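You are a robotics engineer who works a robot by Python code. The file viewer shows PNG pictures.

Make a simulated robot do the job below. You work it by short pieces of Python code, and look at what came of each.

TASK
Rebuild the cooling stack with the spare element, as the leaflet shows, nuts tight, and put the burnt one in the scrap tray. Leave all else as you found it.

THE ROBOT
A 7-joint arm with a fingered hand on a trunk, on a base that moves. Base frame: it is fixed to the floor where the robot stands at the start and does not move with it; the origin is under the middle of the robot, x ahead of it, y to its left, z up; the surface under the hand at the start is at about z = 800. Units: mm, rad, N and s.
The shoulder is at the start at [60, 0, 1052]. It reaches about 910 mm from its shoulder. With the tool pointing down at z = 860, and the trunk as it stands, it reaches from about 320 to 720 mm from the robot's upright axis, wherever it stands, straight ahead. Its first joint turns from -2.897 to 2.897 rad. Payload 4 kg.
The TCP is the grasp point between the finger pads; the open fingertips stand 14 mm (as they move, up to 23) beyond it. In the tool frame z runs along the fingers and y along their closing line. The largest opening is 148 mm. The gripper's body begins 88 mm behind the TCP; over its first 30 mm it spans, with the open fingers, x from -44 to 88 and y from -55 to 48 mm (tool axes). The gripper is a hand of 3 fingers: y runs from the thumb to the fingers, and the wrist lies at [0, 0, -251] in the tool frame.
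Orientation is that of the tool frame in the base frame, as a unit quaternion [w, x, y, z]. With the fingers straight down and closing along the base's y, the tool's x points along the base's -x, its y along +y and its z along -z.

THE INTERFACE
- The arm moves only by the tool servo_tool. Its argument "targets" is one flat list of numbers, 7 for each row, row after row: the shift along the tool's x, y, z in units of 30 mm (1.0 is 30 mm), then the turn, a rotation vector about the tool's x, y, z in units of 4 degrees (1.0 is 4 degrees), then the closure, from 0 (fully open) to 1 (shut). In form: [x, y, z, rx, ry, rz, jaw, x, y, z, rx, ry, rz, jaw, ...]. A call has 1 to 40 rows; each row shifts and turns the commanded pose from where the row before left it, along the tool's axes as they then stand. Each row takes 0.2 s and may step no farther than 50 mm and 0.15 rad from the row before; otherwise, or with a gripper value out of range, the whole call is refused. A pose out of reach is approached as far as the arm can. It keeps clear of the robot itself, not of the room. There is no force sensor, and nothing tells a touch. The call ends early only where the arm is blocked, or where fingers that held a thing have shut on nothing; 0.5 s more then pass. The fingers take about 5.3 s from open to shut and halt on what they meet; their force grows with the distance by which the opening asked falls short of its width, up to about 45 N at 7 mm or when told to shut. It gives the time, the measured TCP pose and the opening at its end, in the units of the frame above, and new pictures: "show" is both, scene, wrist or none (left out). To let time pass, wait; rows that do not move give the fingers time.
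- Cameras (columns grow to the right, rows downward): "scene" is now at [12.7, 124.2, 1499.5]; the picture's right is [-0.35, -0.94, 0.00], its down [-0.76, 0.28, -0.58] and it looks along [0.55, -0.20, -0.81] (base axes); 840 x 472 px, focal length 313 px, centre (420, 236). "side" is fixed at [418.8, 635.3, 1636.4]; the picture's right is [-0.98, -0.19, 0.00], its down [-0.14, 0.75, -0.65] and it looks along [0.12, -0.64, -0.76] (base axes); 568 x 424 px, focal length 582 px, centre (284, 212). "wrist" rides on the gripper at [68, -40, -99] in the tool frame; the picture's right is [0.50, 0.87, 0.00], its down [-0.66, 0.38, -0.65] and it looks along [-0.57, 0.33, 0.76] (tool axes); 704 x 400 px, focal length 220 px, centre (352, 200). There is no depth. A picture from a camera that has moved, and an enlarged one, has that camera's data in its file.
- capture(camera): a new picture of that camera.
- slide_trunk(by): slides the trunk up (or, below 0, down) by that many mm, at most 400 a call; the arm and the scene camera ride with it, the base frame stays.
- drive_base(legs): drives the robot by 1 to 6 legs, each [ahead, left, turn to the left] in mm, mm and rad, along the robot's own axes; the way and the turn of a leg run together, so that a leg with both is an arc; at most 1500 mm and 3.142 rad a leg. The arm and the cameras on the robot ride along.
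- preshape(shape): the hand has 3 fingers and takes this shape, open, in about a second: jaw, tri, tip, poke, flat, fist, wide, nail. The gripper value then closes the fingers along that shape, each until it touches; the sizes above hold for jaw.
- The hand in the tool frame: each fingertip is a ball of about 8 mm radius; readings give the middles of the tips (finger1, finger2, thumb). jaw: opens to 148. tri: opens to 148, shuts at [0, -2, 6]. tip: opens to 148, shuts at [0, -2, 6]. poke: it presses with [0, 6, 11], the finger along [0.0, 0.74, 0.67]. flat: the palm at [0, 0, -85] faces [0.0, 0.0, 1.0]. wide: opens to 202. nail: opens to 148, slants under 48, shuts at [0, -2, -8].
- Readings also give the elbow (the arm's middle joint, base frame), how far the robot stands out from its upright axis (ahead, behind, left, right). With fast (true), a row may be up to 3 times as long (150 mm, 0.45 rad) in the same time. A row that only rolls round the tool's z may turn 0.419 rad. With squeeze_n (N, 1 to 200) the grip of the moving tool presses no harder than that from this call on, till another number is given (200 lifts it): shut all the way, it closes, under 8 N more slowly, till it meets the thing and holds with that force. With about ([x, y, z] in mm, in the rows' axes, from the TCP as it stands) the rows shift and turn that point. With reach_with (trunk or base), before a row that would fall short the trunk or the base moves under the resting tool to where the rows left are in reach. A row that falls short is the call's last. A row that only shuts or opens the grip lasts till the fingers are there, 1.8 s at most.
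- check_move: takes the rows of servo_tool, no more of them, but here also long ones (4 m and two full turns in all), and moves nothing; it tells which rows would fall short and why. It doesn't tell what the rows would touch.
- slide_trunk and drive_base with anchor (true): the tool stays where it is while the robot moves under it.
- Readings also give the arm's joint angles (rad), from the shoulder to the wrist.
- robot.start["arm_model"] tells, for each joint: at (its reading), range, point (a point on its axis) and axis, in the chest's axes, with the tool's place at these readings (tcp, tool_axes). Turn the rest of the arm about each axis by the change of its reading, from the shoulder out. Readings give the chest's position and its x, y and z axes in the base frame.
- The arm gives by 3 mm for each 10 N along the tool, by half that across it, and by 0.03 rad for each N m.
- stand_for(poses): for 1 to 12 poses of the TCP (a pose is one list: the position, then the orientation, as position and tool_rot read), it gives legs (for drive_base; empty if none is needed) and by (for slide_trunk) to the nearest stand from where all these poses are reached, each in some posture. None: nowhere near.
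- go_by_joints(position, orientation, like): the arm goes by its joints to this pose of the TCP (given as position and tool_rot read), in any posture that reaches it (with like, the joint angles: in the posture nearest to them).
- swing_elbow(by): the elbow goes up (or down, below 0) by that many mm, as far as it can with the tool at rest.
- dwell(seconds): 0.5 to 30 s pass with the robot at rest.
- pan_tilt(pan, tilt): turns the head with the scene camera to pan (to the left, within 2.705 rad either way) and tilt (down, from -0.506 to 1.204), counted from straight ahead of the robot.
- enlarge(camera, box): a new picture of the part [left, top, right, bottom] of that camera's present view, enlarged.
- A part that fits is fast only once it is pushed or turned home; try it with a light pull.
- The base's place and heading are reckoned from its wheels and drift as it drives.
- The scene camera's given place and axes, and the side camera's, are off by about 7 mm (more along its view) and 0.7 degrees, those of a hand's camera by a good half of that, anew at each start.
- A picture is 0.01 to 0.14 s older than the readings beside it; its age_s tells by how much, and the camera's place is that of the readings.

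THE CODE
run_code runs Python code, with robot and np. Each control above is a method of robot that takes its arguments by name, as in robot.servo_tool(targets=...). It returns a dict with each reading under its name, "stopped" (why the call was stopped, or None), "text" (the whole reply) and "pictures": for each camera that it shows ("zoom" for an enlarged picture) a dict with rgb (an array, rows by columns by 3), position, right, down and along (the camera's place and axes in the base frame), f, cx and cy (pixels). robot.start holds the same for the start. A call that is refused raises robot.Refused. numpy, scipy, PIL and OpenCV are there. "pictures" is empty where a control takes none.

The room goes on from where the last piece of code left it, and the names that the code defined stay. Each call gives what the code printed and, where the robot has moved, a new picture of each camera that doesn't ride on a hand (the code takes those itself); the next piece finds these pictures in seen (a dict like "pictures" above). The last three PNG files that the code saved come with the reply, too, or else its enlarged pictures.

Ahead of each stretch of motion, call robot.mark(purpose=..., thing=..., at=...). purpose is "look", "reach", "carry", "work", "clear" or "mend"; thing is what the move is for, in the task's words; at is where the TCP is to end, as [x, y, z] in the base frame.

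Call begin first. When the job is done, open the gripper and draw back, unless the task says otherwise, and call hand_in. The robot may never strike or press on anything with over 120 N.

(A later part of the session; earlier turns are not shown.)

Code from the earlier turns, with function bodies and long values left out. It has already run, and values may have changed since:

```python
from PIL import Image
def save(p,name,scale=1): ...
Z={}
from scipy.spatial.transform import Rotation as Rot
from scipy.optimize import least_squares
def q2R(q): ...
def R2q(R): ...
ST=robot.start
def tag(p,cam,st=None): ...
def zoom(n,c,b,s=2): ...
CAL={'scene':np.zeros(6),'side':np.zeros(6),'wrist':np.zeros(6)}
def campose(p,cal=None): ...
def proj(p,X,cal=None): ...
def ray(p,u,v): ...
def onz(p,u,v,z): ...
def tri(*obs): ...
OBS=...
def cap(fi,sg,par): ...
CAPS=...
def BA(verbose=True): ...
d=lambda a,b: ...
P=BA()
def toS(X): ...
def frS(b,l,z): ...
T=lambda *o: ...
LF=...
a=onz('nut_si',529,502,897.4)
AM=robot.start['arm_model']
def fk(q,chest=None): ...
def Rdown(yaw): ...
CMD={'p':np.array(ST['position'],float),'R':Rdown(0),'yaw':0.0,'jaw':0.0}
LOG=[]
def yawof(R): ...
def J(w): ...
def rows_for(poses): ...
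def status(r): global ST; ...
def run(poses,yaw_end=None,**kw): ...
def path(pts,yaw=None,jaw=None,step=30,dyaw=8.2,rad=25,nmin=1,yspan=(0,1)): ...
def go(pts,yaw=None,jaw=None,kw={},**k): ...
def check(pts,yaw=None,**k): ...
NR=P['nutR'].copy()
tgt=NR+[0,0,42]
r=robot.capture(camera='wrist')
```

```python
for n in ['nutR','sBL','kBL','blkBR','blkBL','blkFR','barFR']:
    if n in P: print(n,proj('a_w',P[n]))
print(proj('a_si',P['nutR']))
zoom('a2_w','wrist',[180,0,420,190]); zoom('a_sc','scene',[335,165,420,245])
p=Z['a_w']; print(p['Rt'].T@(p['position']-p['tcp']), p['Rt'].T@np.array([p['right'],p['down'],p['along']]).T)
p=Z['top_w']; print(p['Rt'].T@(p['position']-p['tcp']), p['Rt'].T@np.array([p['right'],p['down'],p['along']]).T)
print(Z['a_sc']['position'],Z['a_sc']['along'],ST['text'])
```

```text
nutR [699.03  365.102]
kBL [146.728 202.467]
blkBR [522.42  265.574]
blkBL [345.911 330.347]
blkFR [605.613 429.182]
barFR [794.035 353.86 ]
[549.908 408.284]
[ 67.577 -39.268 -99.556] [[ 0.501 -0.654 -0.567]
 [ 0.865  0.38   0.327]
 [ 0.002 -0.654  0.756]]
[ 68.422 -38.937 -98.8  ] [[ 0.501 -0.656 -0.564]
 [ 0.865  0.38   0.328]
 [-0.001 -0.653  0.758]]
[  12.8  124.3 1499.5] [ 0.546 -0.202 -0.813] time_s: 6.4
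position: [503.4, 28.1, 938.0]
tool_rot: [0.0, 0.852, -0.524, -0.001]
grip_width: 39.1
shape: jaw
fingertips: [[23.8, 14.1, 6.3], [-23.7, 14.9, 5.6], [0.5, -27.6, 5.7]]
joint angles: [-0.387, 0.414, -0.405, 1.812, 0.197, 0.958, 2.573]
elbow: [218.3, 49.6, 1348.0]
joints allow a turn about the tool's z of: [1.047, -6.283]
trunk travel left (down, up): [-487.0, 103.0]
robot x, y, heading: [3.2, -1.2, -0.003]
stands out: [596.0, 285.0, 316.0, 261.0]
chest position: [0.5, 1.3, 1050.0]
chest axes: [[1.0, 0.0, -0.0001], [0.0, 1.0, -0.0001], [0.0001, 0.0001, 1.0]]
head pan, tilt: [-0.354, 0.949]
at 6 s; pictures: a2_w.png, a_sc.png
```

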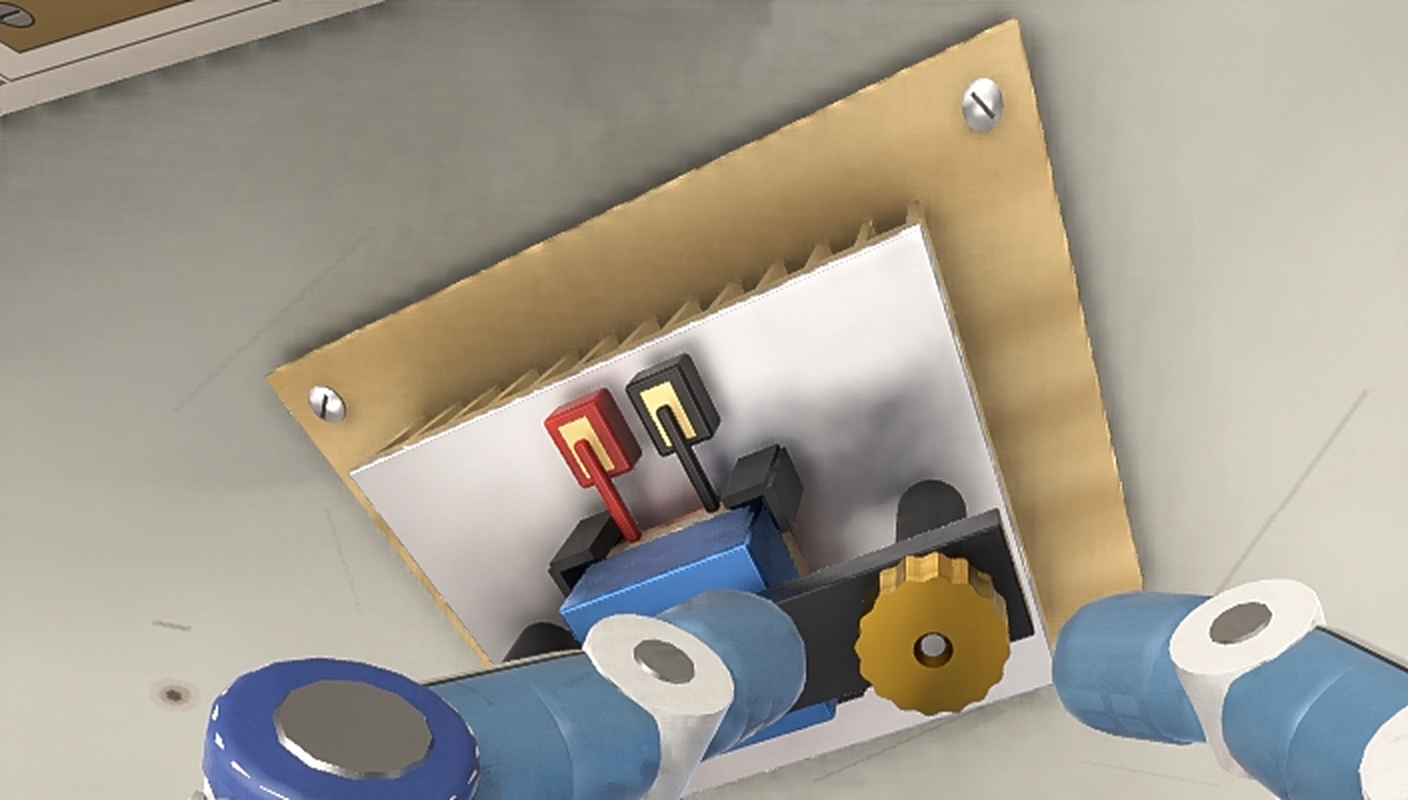

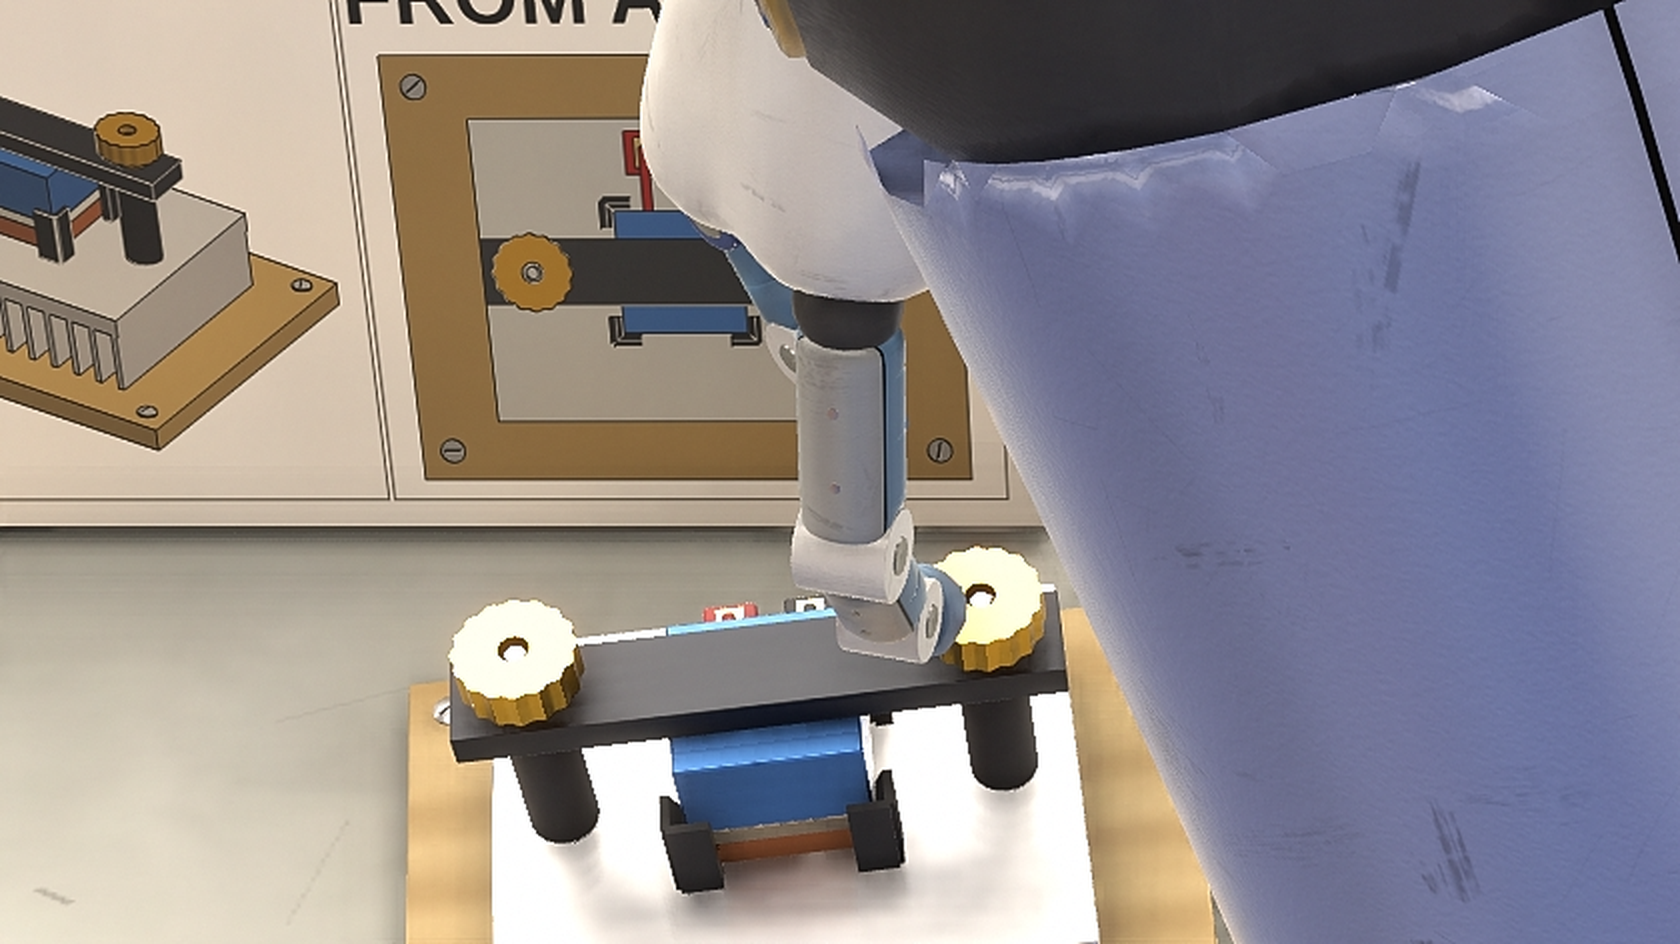

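```python
sa=0.6530; ca=np.sqrt(1-sa*sa); c3,s3=np.cos(np.pi/6),0.5
MC=np.array([[s3,c3,0],[-ca*c3,ca*s3,-sa],[-sa*c3,sa*s3,ca]]).T; TC=np.array([68,-39.25,-99.1])
def tool_from(p):
    R=Rot.from_matrix(np.array([p['right'],p['down'],p['along']]).T@MC.T).as_matrix(); return np.array(p['position'])-R@TC,R
TP=[None]
def toolnow():
    p=robot.capture(camera='wrist')['pictures']['wrist']; TP[0]=tool_from(p); TP.append(None) if False else None
    return TP[0]
t0=tool_from(Z['top_w']); t1=tool_from(Z['a_w']); print(t0[0],t1[0],CMD['p'],np.degrees(Rot.from_matrix(t0[1]@Rdown(0).T).as_rotvec()),np.degrees(Rot.from_matrix(t1[1]@CMD['R'].T).as_rotvec()))
for n in Z: Z[n]['tcp'],Z[n]['Rt']=t1 if n in('a_w','a2_w','a_si','a_sc') else t0
def zoom(n,c,b,s=2):
    r=robot.enlarge(camera=c,box=[int(v) for v in b]); p=r['pictures']['zoom']; p['s']=s; tag(p,c)
    p['tcp'],p['Rt']=tool_from(p) if c=='wrist' else toolnow()
    Z[n]=p; save(p,n+'.png',s); return p
OBS['nutR']+=[('a_w',702,376),('a2_w',933,649),('a_si',550,409),('a_sc',980,595)]
OBS['nutL']+=[('a_si',417,659),('a_sc',513,649)]
OBS['sBL']=[('all_si',248,599),('a_w',125,144),('a2_w',326,404)]
OBS['sBR']+=[('a2_w',982,104)]
OBS['kBL']+=[('a_w',147,208),('a2_w',351,472)]
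OBS['kBR']+=[('a2_w',919,225)]
OBS['blkBR']+=[('a_w',524,275),('a2_w',747,544)]
OBS['blkBL']+=[('a_w',348,339),('a2_w',561,610)]
OBS['blkFR']+=[('a_w',607,442),('a2_w',833,718)]
OBS['barFR']+=[('a_w',797,363),('a2_w',1033,636)]
OBS['knot']=[('top_w',1044,694),('a2_w',174,694),('leafall_si',580,725)]
CAPS+=[('a_w',2,1,2,446,386),('a_w',2,1,3,152,450),('a_w',0,-1,2,993,350),('a_w',0,-1,3,1222,471),
('a_si',2,-1,2,428,345),('a_si',2,-1,3,361,292),('a_si',1,1,2,648,406),('a_si',1,1,3,684,350),('a_sc',1,-1,2,933,625),('a_sc',1,-1,3,900,555)]
def BA(verbose=True):
    names=list(OBS); X0=[tri(*OBS[n])[0] for n in names]; nc=max(c[3] for c in CAPS)+1
    def unpack(x):
        cal={'scene':x[0:6],'side':x[6:12],'wrist':x[12:18]}; return cal,x[18:18+3*nc].reshape(nc,3),x[18+3*nc:].reshape(-1,3)
    def res(x):
        cal,par,X=unpack(x); r=[]
        for c,k in [('scene',1),('side',1),('wrist',.55)]:
            r+=list(cal[c][:3]/(np.array([4,4,7])*k))+list(cal[c][3:]/(0.008*k))
        for n,P in zip(names,X):
            for pn,u,v in OBS[n]:
                p=Z[pn]; k=np.linalg.norm(P-p['position'])/p['f']/p['s']
                r+=list((proj(p,P,cal)-[u,v])*k/0.3)
        for pn,fi,sg,j,u,v in CAPS:
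            p=Z[pn];P=p['tcp']+p['Rt']@cap(fi,sg,par[j]+(np.array([0,0,1.]) if (fi==2 and j%2) else 0)); k=np.linalg.norm(P-p['position'])/p['f']/p['s']
            r+=list((proj(p,P,cal)-[u,v])*k/(1.0 if (fi==2 and j%2) else 0.3))
        for j in range(2,nc): r.append((par[j,2]-par[j%2,2])/0.05)
        return np.array(r)
    x0=np.concatenate([CAL['scene'],CAL['side'],CAL['wrist'],[60,-20,9,62,-50,10]*(nc//2),np.ravel(X0)])
    s=least_squares(res,x0,x_scale='jac'); cal,par,X=unpack(s.x)
    CAL.update({k:v.copy() for k,v in cal.items()})
    if verbose: print('rms',np.sqrt(np.mean(s.fun**2)),np.abs(s.fun).max()); print(CAL); print(par)
    return dict(zip(names,X))
P=BA()
for n in P: print(n,P[n].round(1),toS(P[n]),tri(*OBS[n])[1])
```

```text
[ 359.138  -71.256 1070.855] [503.103  28.616 938.597] [504.059  28.29  939.42 ] [ 0.016  0.047 -0.028] [ 0.193  0.132 -0.099]
rms 1.7065592169902406 10.147961187560613
{'scene': array([ 0.938, -7.169, -0.964,  0.   , -0.008,  0.013]), 'side': array([-4.294, -8.142, -5.449,  0.004,  0.008,  0.004]), 'wrist': array([-1.834,  9.098, -8.643, -0.002,  0.005, -0.007])}
[[ 79.131 -25.354   7.952]
 [ 66.964 -57.915   9.231]
 [ 41.397 -18.765   7.906]
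 [ 54.833 -51.274   9.229]]
nutL [524.3 122.2 911.3] [ -0.7  47.6 911.3] [0.15, 0.1, 0.13, 0.24, 0.2, 0.17]
nutR [503.   28.2 911.4] [ -1.1 -48.8 911.4] [0.1, 0.13, 0.19, 0.15, 0.15, 0.22, 0.25, 0.17]
sFL [472.4 166.9 819.5] [-61.1  80.  819.5] [0.22, 0.13, 0.21]
sFR [437.1  10.  819.4] [-61.4 -80.9 819.4] [0.02, 0.03, 0.01, 0.01]
sBR [554.6 -16.3 819.5] [ 59.  -81.  819.5] [0.19, 0.23, 0.15]
kFL [479.4 148.5 852.1] [-50.2  63.6 852.1] [0.12, 0.38, 0.41]
kFR [451.2  24.  852.2] [-50.8 -64.1 852.2] [0.39, 0.15, 0.38, 0.23]
kBR [548.1   2.2 852.1] [ 48.6 -64.4 852.1] [0.41, 0.19, 0.18, 0.04, 0.24]
kBL [575.9 127.  852.3] [ 48.6  63.5 852.3] [0.19, 0.45, 0.15, 0.3]
spA [ 629.  -230.   829.6] [ 177.9 -273.5  829.6] [0.12, 0.12]
spB [ 599.3 -203.6  829.7] [ 143.2 -254.1  829.7] [0.29, 0.29]
spC [ 626.6 -174.6  828.4] [ 163.6 -219.9  828.4] [0.09, 0.24, 0.22]
spD [ 655.8 -200.2  829.5] [ 197.6 -238.5  829.5] [0.13, 0.23, 0.19]
padC [ 624.6 -152.9  814.3] [ 157.  -199.2  814.3] [0.07, 0.29, 0.34]
padD [ 676.5 -199.1  814.6] [ 217.6 -232.9  814.6] [0.03, 0.11, 0.13]
blkFR [490.   60.4 889.2] [-20.7 -20.2 889.2] [0.08, 0.36, 0.83, 0.39, 0.42]
blkFL [498.9  98.5 889.2] [-20.3  19.  889.2] [0.18, 0.24, 0.08]
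blkBR [528.3  51.9 888.9] [ 18.5 -20.2 888.9] [0.21, 0.2, 0.11, 0.22]
blkBL [537.1  90.  888.9] [ 18.8  19.  888.9] [0.47, 0.39, 0.05, 0.07, 0.11]
barFL [516.9 139.6 896.8] [-11.7  63.  896.8] [0.39, 0.16, 0.29]
barFR [488.8  15.4 897.5] [-12.2 -64.3 897.5] [0.36, 0.34, 0.27, 0.08, 0.2]
sBL [589.8 140.8 819.7] [ 59.2  80.  819.7] [0.13, 0.1, 0.04]
knot [564.9 260.6 809.5] [  8.9 191.5 809.5] [0.01, 0.06, 0.05]
at 6 s; pictures: none, as the robot has not moved
```

```python
EXTRA=[]
def BA(verbose=True):
    names=list(OBS); X0=[tri(*OBS[n])[0] for n in names]; nc=max(c[3] for c in CAPS)+1
    def unpack(x):
        cal={'scene':x[0:6],'side':x[6:12],'wrist':x[12:18]}; return cal,x[18:18+3*nc].reshape(nc,3),x[18+3*nc:].reshape(-1,3)
    def res(x,pr=False):
        cal,par,X=unpack(x); r=[]
        for c,k in [('scene',1),('side',1),('wrist',.55)]:
            r+=list(cal[c][:3]/(np.array([4,4,7])*k))+list(cal[c][3:]/(0.008*k))
        for n,P,P0 in zip(names,X,X0):
            for pn,u,v in OBS[n]:
                p=Z[pn]; k=np.linalg.norm(P0-p['position'])/p['f']/p['s']
                r+=list((proj(p,P,cal)-[u,v])*k/0.3)
        for pn,fi,sg,j,u,v in CAPS:
            p=Z[pn];P=p['tcp']+p['Rt']@cap(fi,sg,par[j]+(np.array([0,0,1.]) if (fi==2 and j%2) else 0)); k=np.linalg.norm(p['tcp']-p['position'])/p['f']/p['s']
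            e=(proj(p,P,cal)-[u,v])*k
            if pr: print(pn,fi,j,e)
            r+=list(e/(3.0 if (fi==2 and j%2) else 0.4))
        for pn,Xt,u,v,sg in EXTRA:
            p=Z[pn];P=p['tcp']+p['Rt']@np.array(Xt); k=np.linalg.norm(p['tcp']-p['position'])/p['f']/p['s']
            e=(proj(p,P,cal)-[u,v])*k
            if pr: print('extra',pn,e)
            r+=list(e/sg)
        for j in range(2,nc): r.append((par[j,2]-par[j%2,2])/0.05)
        return np.array(r)
    x0=np.concatenate([CAL['scene'],CAL['side'],CAL['wrist'],[60,-20,9,62,-50,10]*(nc//2),np.ravel(X0)])
    s=least_squares(res,x0,x_scale='jac'); cal,par,X=unpack(s.x)
    CAL.update({k:v.copy() for k,v in cal.items()})
    if verbose: res(s.x,True); print('rms',np.sqrt(np.mean(s.fun**2)),np.abs(s.fun).max()); print(CAL); print(par)
    return dict(zip(names,X))
for k in CAL: CAL[k]=np.zeros(6)
P=BA(); print(P['nutR'],P['knot'])
from PIL import ImageDraw
def overlay(n,lines=[],balls=[],pts=[],name=None):
    p=Z[n]; im=Image.fromarray(p['rgb'].astype(np.uint8)); im=im.resize((im.width*p['s'],im.height*p['s']),Image.LANCZOS); D=ImageDraw.Draw(im)
    o,R=campose(p)
    for L in lines: D.line([tuple(x) for x in proj(p,np.array(L))],fill=(0,255,0),width=1)
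    for c,r in balls:
        a=(c-o)/np.linalg.norm(c-o); e1=np.cross(a,[0,0,1]); e1/=np.linalg.norm(e1); e2=np.cross(a,e1)
        D.line([tuple(x) for x in proj(p,np.array([c+r*(np.cos(t)*e1+np.sin(t)*e2) for t in np.linspace(0,2*np.pi,50)]))],fill=(255,0,255),width=1)
    for X in pts:
        u,v=proj(p,X); D.line([u-5,v,u+5,v],fill=(255,0,0)); D.line([u,v-5,u,v+5],fill=(255,0,0))
    im.save((name or n)+'.png')
def tipballs(n,r=None):
    p=Z[n]; rr=np.hypot(p['tips'][:,0],p['tips'][:,1]) if r is None else [r]*3
    return [(p['tcp']+p['Rt']@cap(i,0,[rr[i],6 if r else p['tips'][i,2],0]),8) for i in range(3)]
overlay('a_w',balls=tipballs('a_w',27.8)); overlay('a_si',balls=tipballs('a_si',27.8)); overlay('hand_si',balls=tipballs('hand_si',82))
```

```text
hand_w 2 0 [1.377 1.366]
hand_w 2 1 [1.354 0.502]
hand_w 0 0 [1.197 0.408]
hand_w 0 1 [0.126 0.448]
hand_si 1 0 [-0.557  0.415]
hand_si 1 1 [0.044 0.323]
hand_si 0 0 [1.031 0.402]
hand_si 0 1 [0.287 0.077]
hand_sc 1 0 [-0.129  0.622]
hand_sc 1 1 [0.037 0.443]
hand_sc 2 0 [-0.096 -0.188]
hand_sc 2 1 [1.062 0.21 ]
a_w 2 2 [-2.034 -3.749]
a_w 2 3 [6.777 0.581]
a_w 0 2 [-2.295  2.011]
a_w 0 3 [-0.008 -0.205]
a_si 2 2 [-2.509  3.11 ]
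a_si 2 3 [3.45  0.428]
a_si 1 2 [-0.394 -2.264]
a_si 1 3 [ 0.84  -0.558]
a_sc 1 2 [ 0.47 -2.65]
a_sc 1 3 [0.835 0.065]
rms 1.4356887686826385 9.372958244704561
{'scene': array([ 0.607, -0.63 ,  8.754, -0.001, -0.008,  0.013]), 'side': array([-4.606, -1.237,  3.924,  0.002,  0.009,  0.004]), 'wrist': array([-1.972,  1.097,  0.687, -0.002,  0.006, -0.006])}
[[ 79.247 -12.814   7.855]
 [ 66.981 -45.419   9.163]
 [ 41.379  -6.323   7.819]
 [ 54.628 -38.803   9.159]]
[502.926  28.228 898.911] [564.976 260.661 796.892]
at 6 s; pictures: a_w.png, a_si.png, hand_si.png
```

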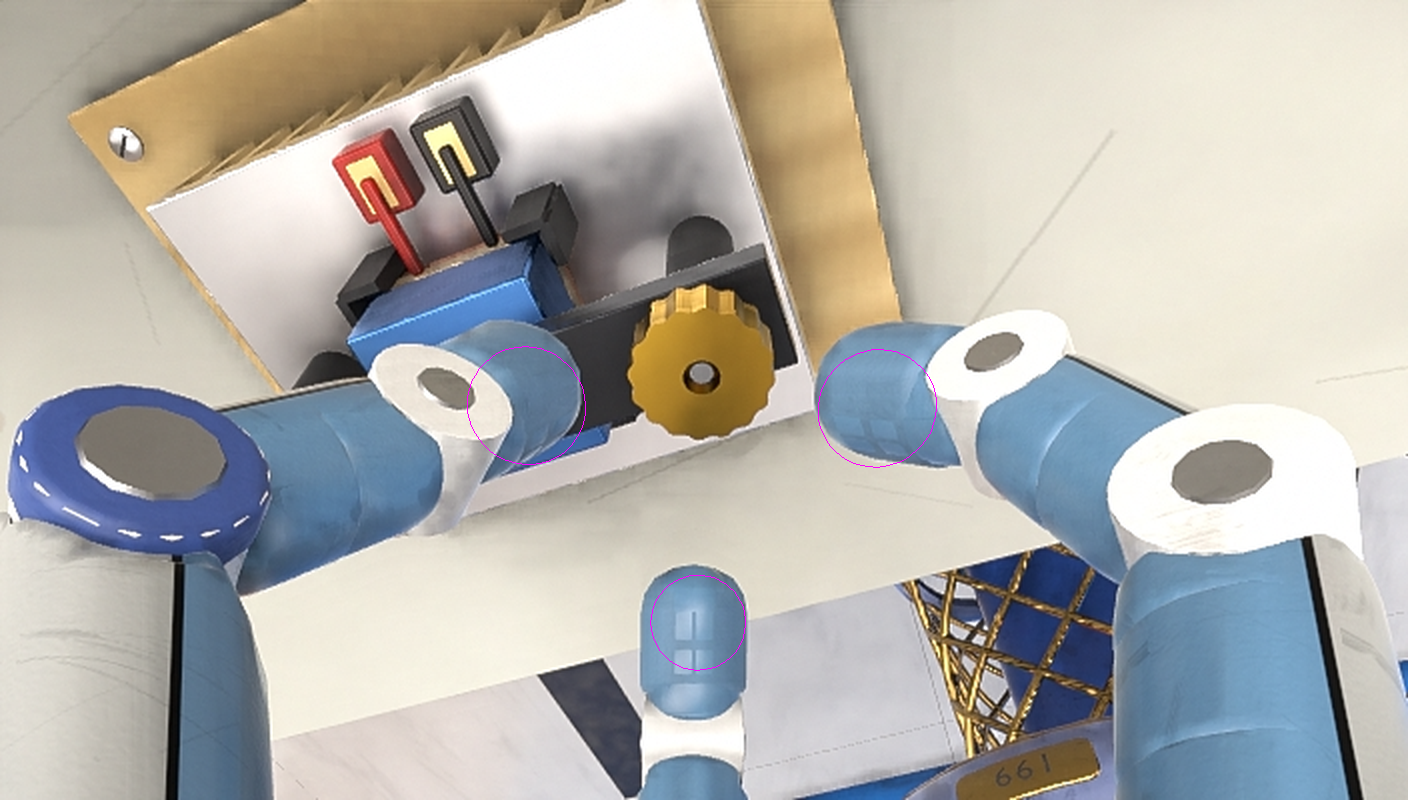

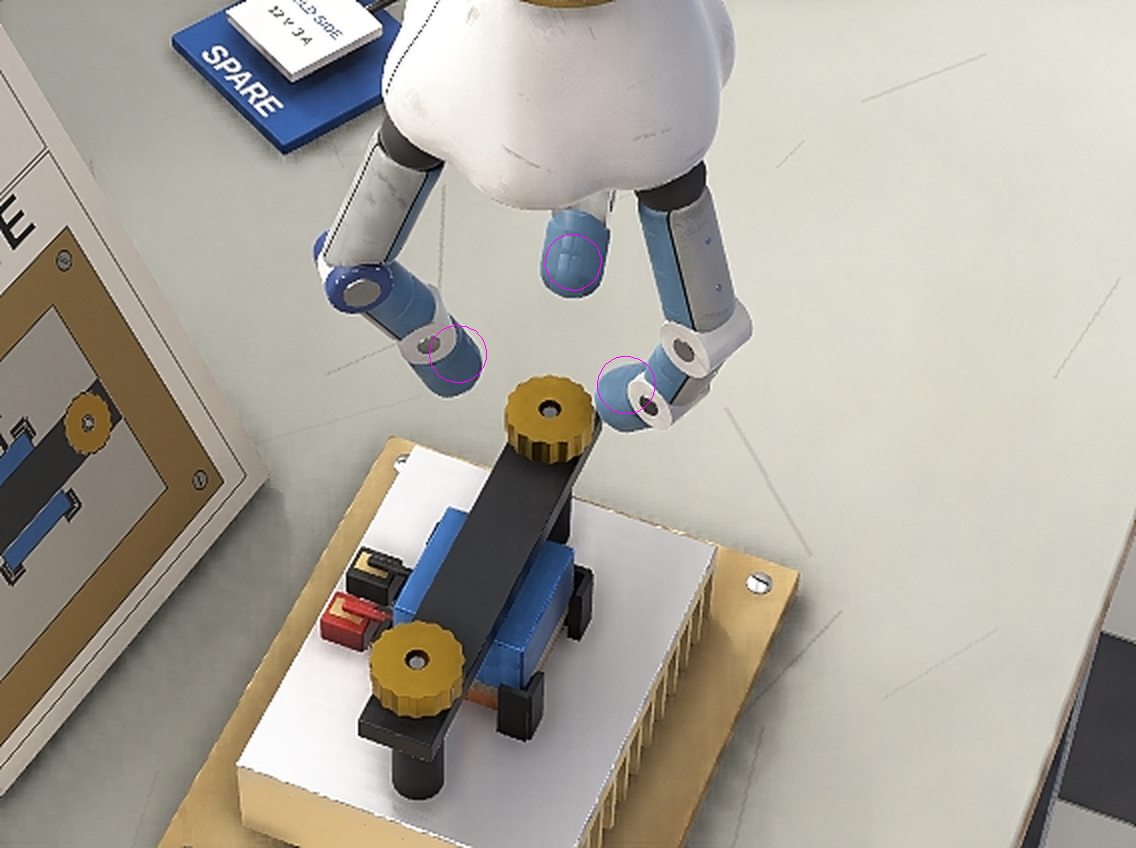

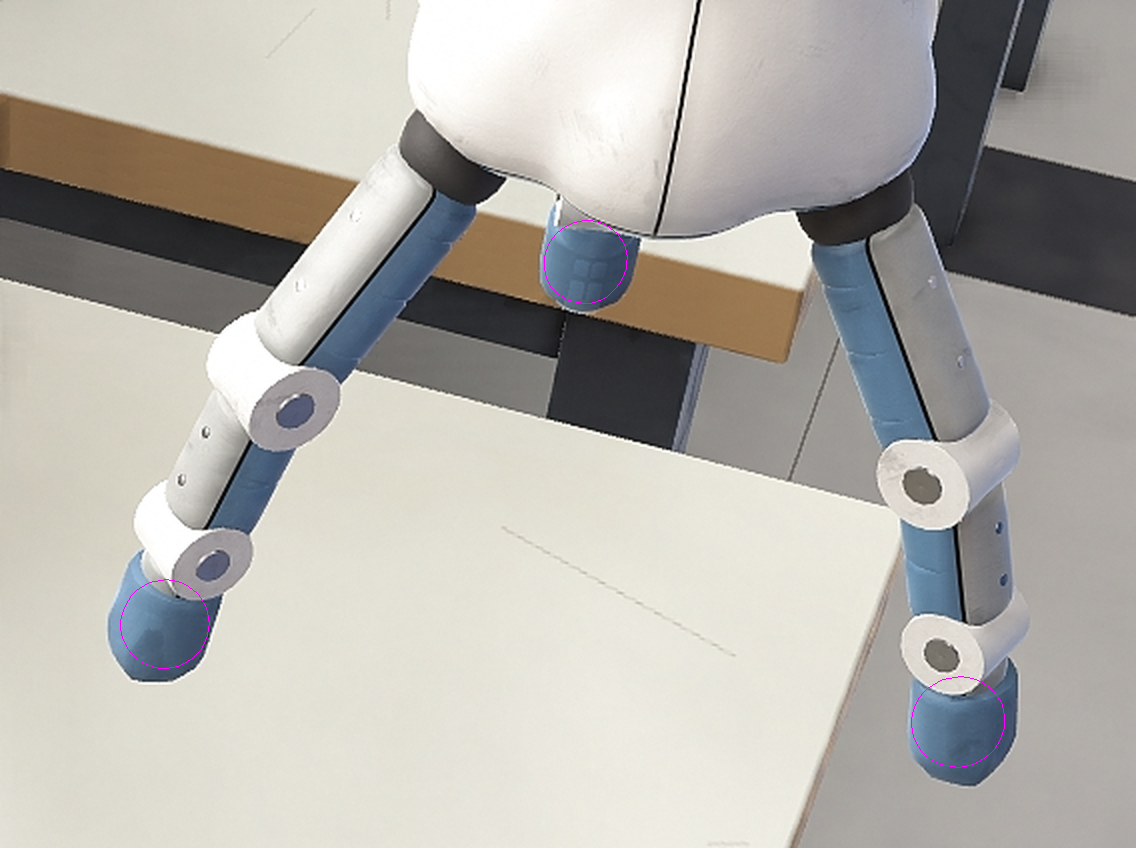

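```python
CAPS=[('hand_w',2,1,4,197,153),('hand_w',2,1,5,152,319),('hand_w',0,-1,0,1172,166),('hand_w',0,-1,1,1230,334),
('hand_si',1,-1,0,211,566),('hand_si',1,-1,1,296,411),('hand_si',0,1,0,941,656),('hand_si',0,1,1,921,486),
('hand_sc',1,-1,0,453,299),('hand_sc',1,-1,1,492,212),('hand_sc',2,1,4,1129,374),('hand_sc',2,1,5,1106,279),
('a_w',2,1,6,446,386),('a_w',2,1,7,152,450),('a_w',0,-1,2,993,350),('a_w',0,-1,3,1222,471),
('a_si',2,-1,6,428,345),('a_si',2,-1,7,361,292),('a_si',1,1,2,648,406),('a_si',1,1,3,684,350),('a_sc',1,-1,2,933,625),('a_sc',1,-1,3,900,555)]
P=BA(); print(P['nutR'],P['nutL'],P['knot'])
overlay('a_w',balls=tipballs('a_w',27.8)); overlay('hand_sc',balls=tipballs('hand_sc',82))
zoom('a3_si','side',[268,195,335,235]); overlay('a3_si',balls=tipballs('a3_si',27.8))
```

```text
hand_w 2 4 [0.083 0.051]
hand_w 2 5 [0.222 0.175]
hand_w 0 0 [0.21  0.142]
hand_w 0 1 [-0.122  0.224]
hand_si 1 0 [0.036 0.104]
hand_si 1 1 [-0.317  0.204]
hand_si 0 0 [ 0.046 -0.124]
hand_si 0 1 [ 0.062 -0.047]
hand_sc 1 0 [0.064 0.388]
hand_sc 1 1 [-0.014 -0.09 ]
hand_sc 2 4 [ 0.192 -0.009]
hand_sc 2 5 [0.698 0.066]
a_w 2 6 [-0.121  0.11 ]
a_w 2 7 [-0.215  0.031]
a_w 0 2 [-0.199 -0.389]
a_w 0 3 [ 0.028 -0.327]
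a_si 2 6 [0.119 0.153]
a_si 2 7 [0.444 0.288]
a_si 1 2 [0.415 0.136]
a_si 1 3 [ 0.185 -0.167]
a_sc 1 2 [-0.142 -0.513]
a_sc 1 3 [ 0.289 -0.294]
rms 0.5497648758378193 2.1406639409167623
{'scene': array([ 1.111, -0.206, 10.373,  0.   , -0.008,  0.012]), 'side': array([-2.241, -2.439,  6.235,  0.002,  0.007,  0.004]), 'wrist': array([-1.087,  1.604,  1.17 , -0.001,  0.004, -0.007])}
[[ 78.364 -13.851   8.303]
 [ 66.814 -45.949   9.169]
 [ 43.758  -6.408   8.303]
 [ 54.712 -39.564   9.162]
 [ 79.046 -13.099   8.303]
 [ 66.349 -45.73    9.169]
 [ 37.958 -11.364   8.303]
 [ 56.58  -40.77    9.169]]
[502.394  27.907 899.812] [523.499 121.596 899.895] [564.272 259.553 798.021]
at 6 s; pictures: a_w.png, hand_sc.png, a3_si.png
```

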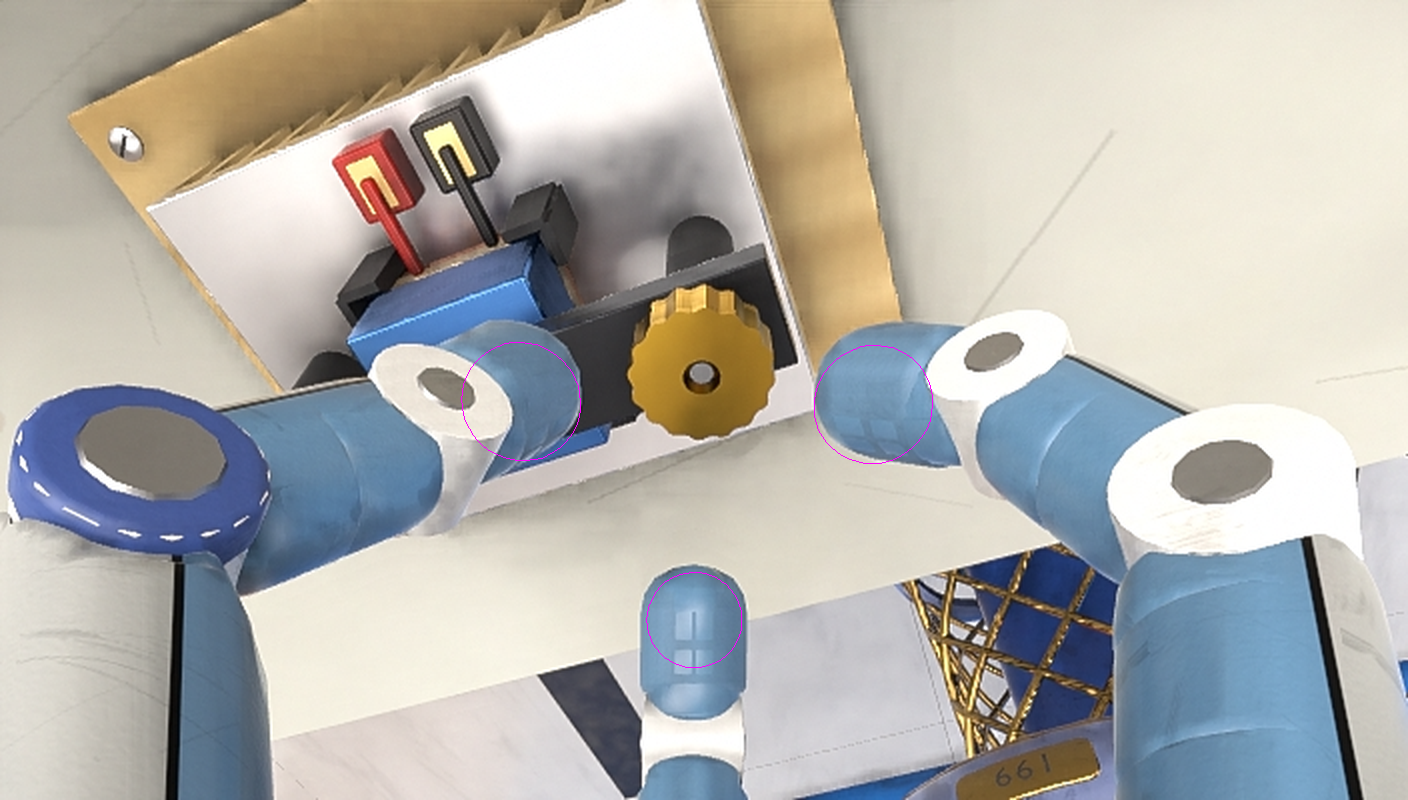

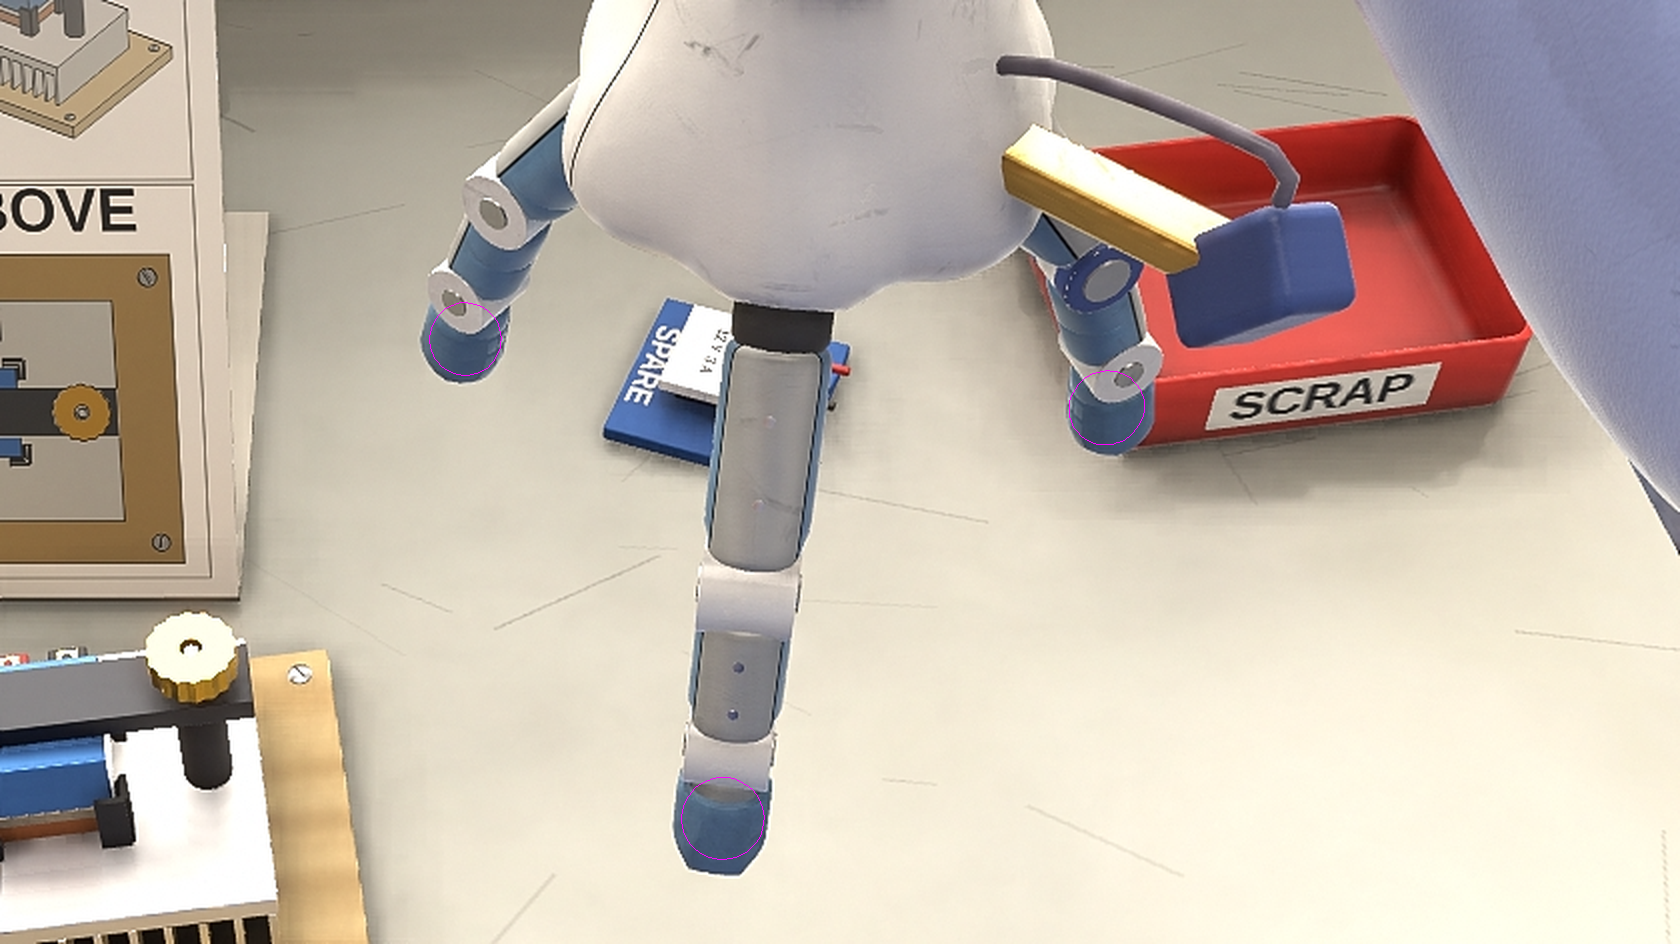

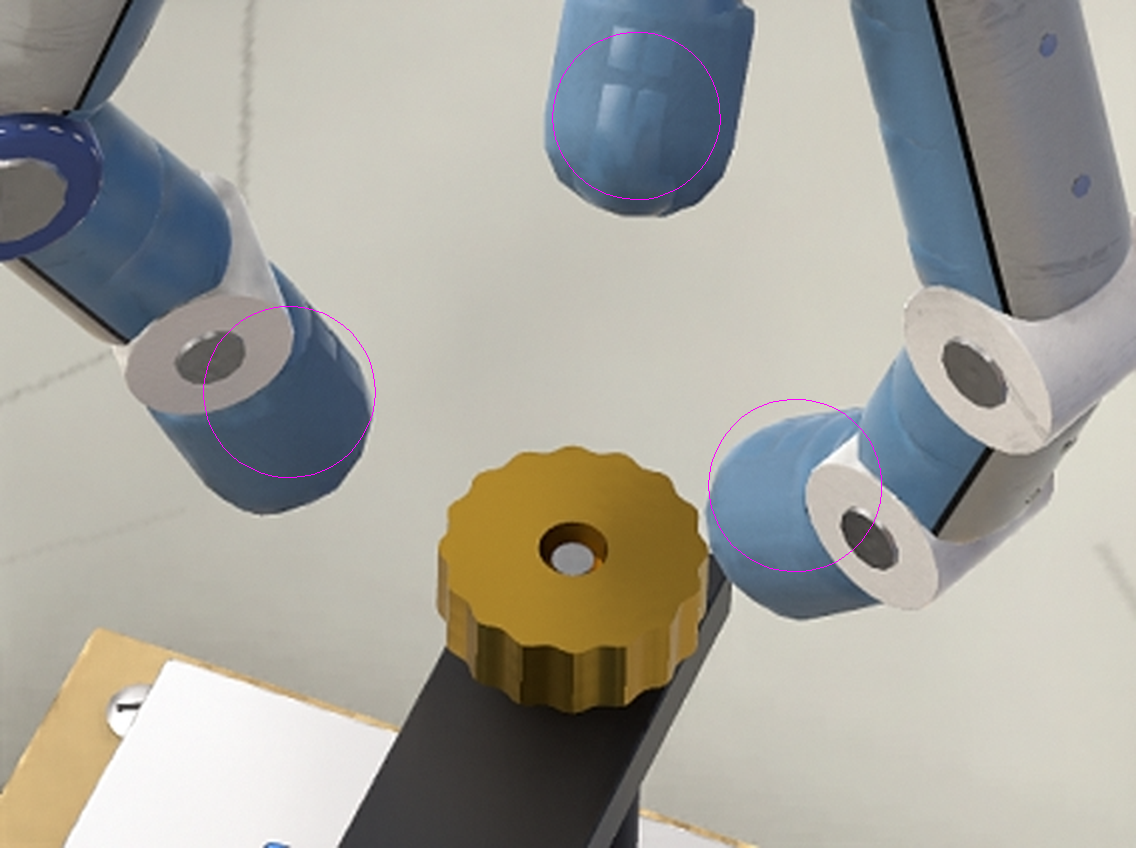

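```python
def shift_gauge(dz):
    for c,n in [('scene','top_sc'),('side','top_si'),('wrist','top_w')]:
        p=Z[n]; R=np.array([p['right'],p['down'],p['along']]).T; CAL[c][:3]+=R.T@np.array([0,0,dz])
    for n in P: P[n]=P[n]+[0,0,dz]
shift_gauge(800-P['knot'][2])
C=(P['nutL']+P['nutR'])/2; C[2]=0
el=P['kFL']-P['kFR']+P['kBL']-P['kBR']+P['sFL']-P['sFR']+P['sBL']-P['sBR']; el[2]=0; el/=np.linalg.norm(el); eb=np.array([el[1],-el[0],0])
A0=np.degrees(np.arctan2(eb[1],eb[0])); print(C,A0)
for n in P: print(n,P[n].round(1),toS(P[n]))
NR=P['nutR'].copy(); NL=P['nutL'].copy()
CMD['p']=toolnow()[0].copy()
def status(r):
    global ST
    ST=r; p,R=toolnow(); t=np.array(r['fingertips']); LOG.append({'p':p,'R':R,'cmd':CMD['p'].copy(),'tips':t,'q':r['joint angles']})
    print('t',r['time_s'],'pos',p.round(1),'err',(p-CMD['p']).round(1),'roterr',np.degrees(Rot.from_matrix(R@CMD['R'].T).as_rotvec()).round(2),'w',r['grip_width'],'tip r',np.hypot(t[:,0],t[:,1]).round(1),'z',t[:,2],'q7',r['joint angles'][6],'stop',r['stopped'])
def grip(j,n=1,**kw): return run([(CMD['p'],CMD['R'],j)]*n,**kw)
go([NR+[0,0,2.7]],step=12)
r=grip(1,2,squeeze_n=25); print(r['text'])
zoom('b_w','wrist',[270,130,435,250]); zoom('b_si','side',[268,195,335,250])
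```

```text
[512.947  74.752   0.   ] -12.668539098885214
nutL [523.5 121.6 901.9] [  0.   48.  901.9]
nutR [502.4  27.9 901.8] [ -0.  -48.  901.8]
sFL [471.9 166.2 810.1] [-60.1  80.2 810.1]
sFR [436.8   9.9 810.1] [-60.1 -80.  810.1]
sBR [554.  -16.4 810. ] [ 60.  -79.9 810. ]
kFL [478.8 147.9 842.7] [-49.3  63.9 842.7]
kFR [450.7  23.8 842.9] [-49.6 -63.3 842.9]
kBR [547.4   2.1 842.7] [ 49.5 -63.4 842.7]
kBL [575.1 126.4 842.7] [ 49.4  64.  842.7]
spA [ 628.3 -229.5  820. ] [ 179.2 -271.5  820. ]
spB [ 598.6 -203.   820. ] [ 144.5 -252.2  820. ]
spC [ 625.8 -174.2  818.8] [ 164.7 -218.1  818.8]
spD [ 655.  -199.7  819.9] [ 198.7 -236.6  819.9]
padC [ 623.8 -152.6  804.8] [ 158.1 -197.5  804.8]
padD [ 675.6 -198.6  805. ] [ 218.7 -231.   805. ]
blkFR [489.5  60.  879.6] [-19.6 -19.5 879.6]
blkFL [498.2  98.1 879.8] [-19.5  19.5 879.8]
blkBR [527.7  51.5 879.2] [ 19.5 -19.5 879.2]
blkBL [536.5  89.5 879.3] [ 19.7  19.6 879.3]
barFL [516.2 139.  887.3] [-10.9  63.4 887.3]
barFR [488.3  15.3 887.9] [-11.  -63.5 887.9]
sBL [589.1 140.1 810.3] [ 59.9  80.5 810.3]
knot [564.3 259.6 800. ] [  9.5 191.6 800. ]
t 7.6 pos [503.8  28.9 904.7] err [1.4 1.  0.2] roterr [ 0.12  0.11 -0.01] w 39.1 tip r [27.7 28.  27.6] z [6.3 5.6 5.7] q7 2.543 stop None
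t 9.1 pos [504.1  28.7 904.3] err [ 1.7  0.8 -0.2] roterr [ 0.12  0.09 -0.07] w 19.7 tip r [18.3 19.  17. ] z [5.7 5.3 5.2] q7 2.543 stop None
time_s: 9.1
position: [503.9, 28.1, 904.4]
tool_rot: [0.0, 0.853, -0.523, -0.001]
grip_width: 19.7
shape: jaw
fingertips: [[16.3, 8.3, 5.7], [-16.6, 9.2, 5.3], [-0.4, -17.0, 5.2]]
joint angles: [-0.372, 0.468, -0.389, 1.848, 0.227, 0.871, 2.543]
elbow: [230.9, 53.3, 1337.3]
joints allow a turn about the tool's z of: [1.047, -6.283]
trunk travel left (down, up): [-487.0, 103.0]
robot x, y, heading: [3.2, -1.2, -0.003]
stands out: [597.0, 285.0, 315.0, 261.0]
chest position: [0.7, 1.2, 1049.9]
chest axes: [[1.0, -0.0001, -0.0003], [0.0001, 1.0, 0.0], [0.0003, 0.0, 1.0]]
head pan, tilt: [-0.354, 0.949]
at 9 s; pictures: scene, side, b_w.png, b_si.png
```

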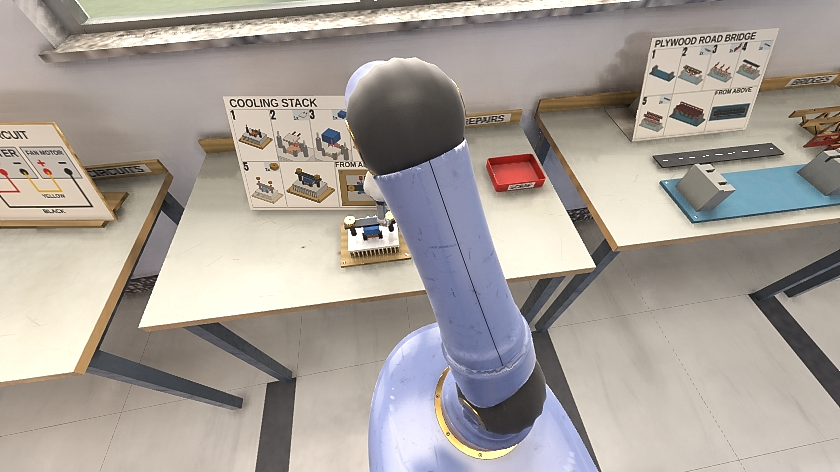

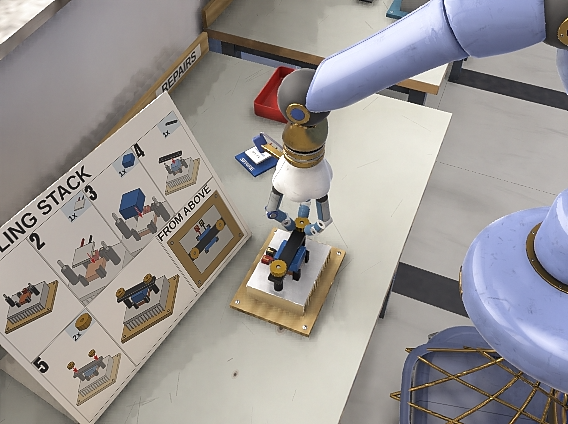

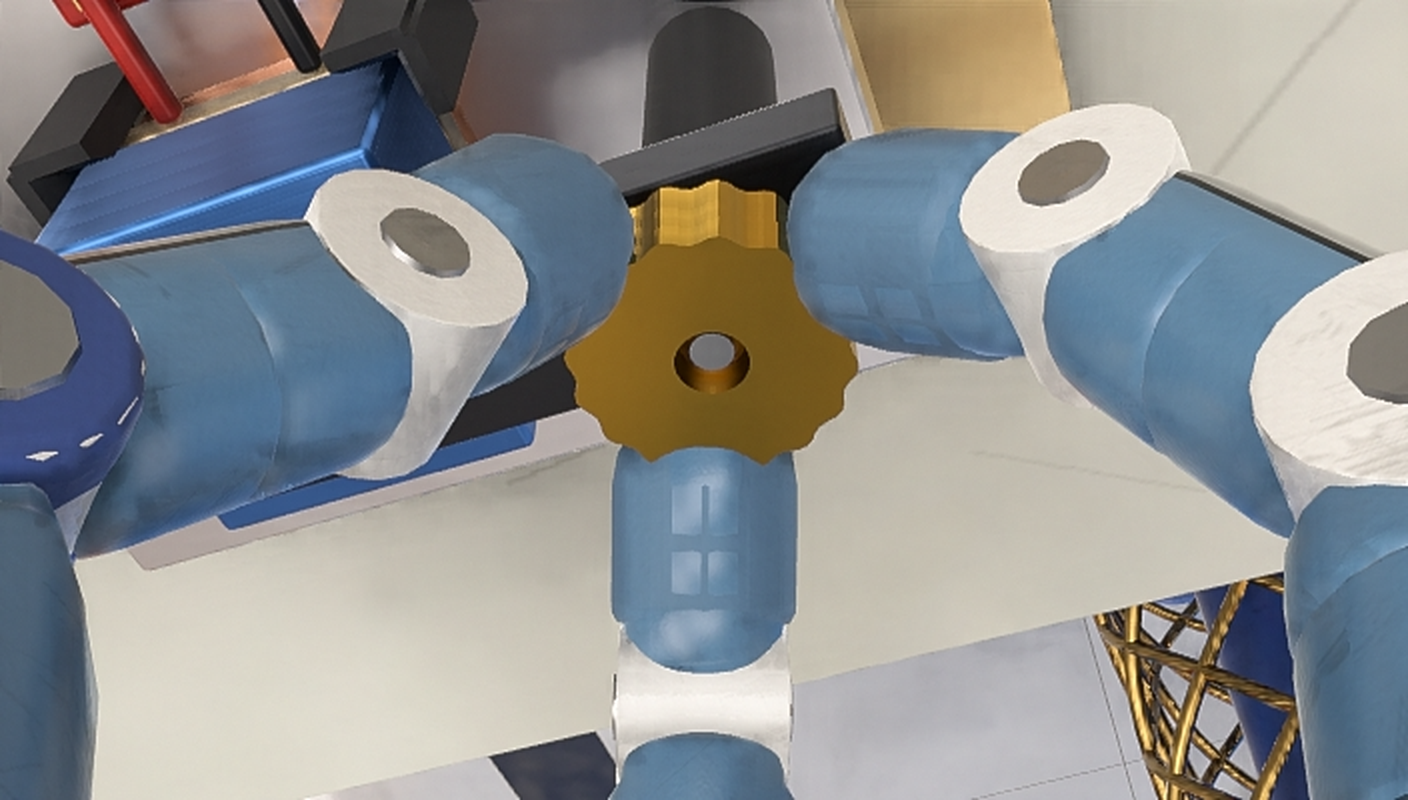

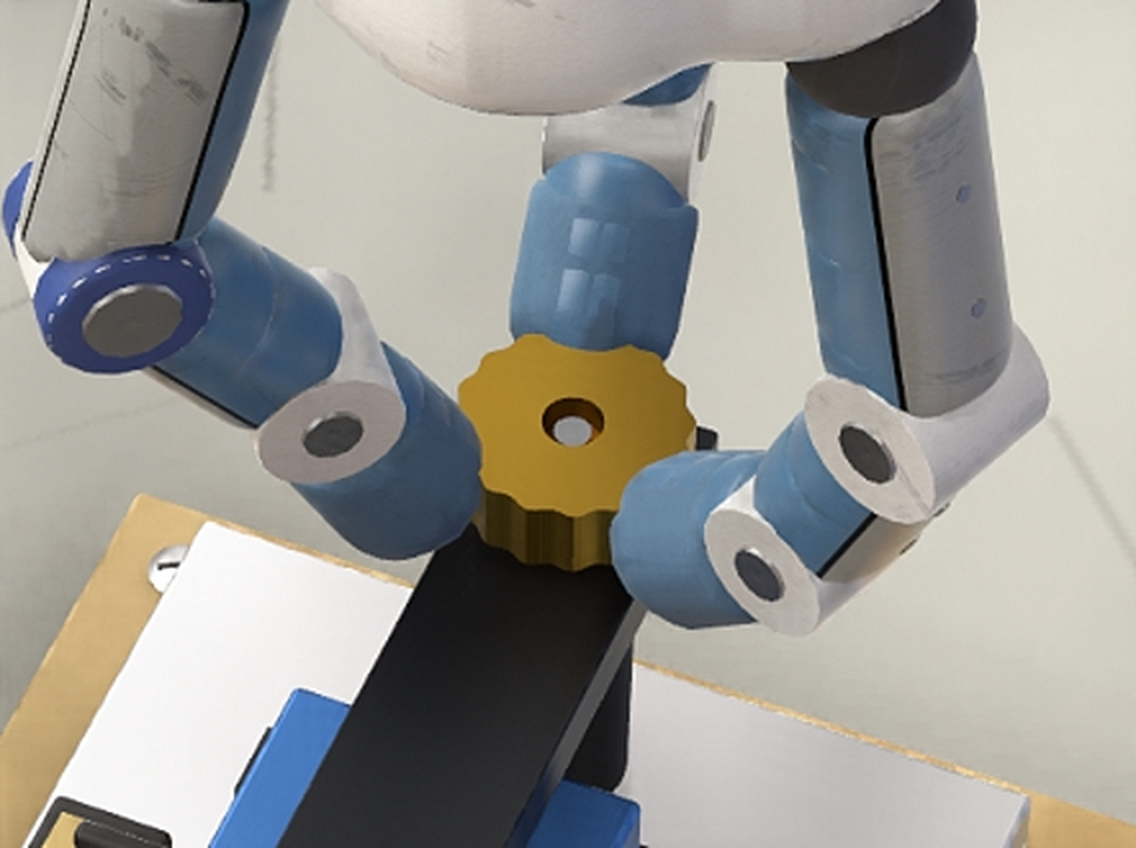

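```python
CMD['p']=CMD['p']+[1.1,0.7,0.1]
def turn(to,dz=0,xy=None,dy=8.4,jaw=None,**kw):
    y0=CMD['yaw']; n=max(1,int(np.ceil(abs(to-y0)/dy))); p0=CMD['p'].copy(); ps=[]
    for k in range(1,n+1):
        p=p0+[0,0,dz*k/n]
        if xy is not None: p[:2]=p0[:2]+(np.array(xy[:2])-p0[:2])*min(1,k/min(3,n))
        ps.append((p,Rdown(y0+(to-y0)*k/n),CMD['jaw'] if jaw is None else jaw))
    return run(ps,to,**kw)
def mark(pu,th,at=None): robot.mark(purpose=pu,thing=th,at=[round(float(v),1) for v in (CMD['p'] if at is None else at)])
mark('work','right nut',NR+[0,0,3])
turn(-243+56.25,dz=0.2,xy=NR)
zoom('c_w','wrist',[270,130,435,250]); zoom('c_si','side',[268,195,335,250])
```

```text
t 11.0 pos [503.6  29.7 904.3] err [ 1.2  1.8 -0.5] roterr [-0.07 -0.   -0.11] w 20.8 tip r [16.5 17.9 17. ] z [4.8 6.1 5.2] q7 1.669 stop None
at 11 s; pictures: scene, side, c_w.png, c_si.png
```

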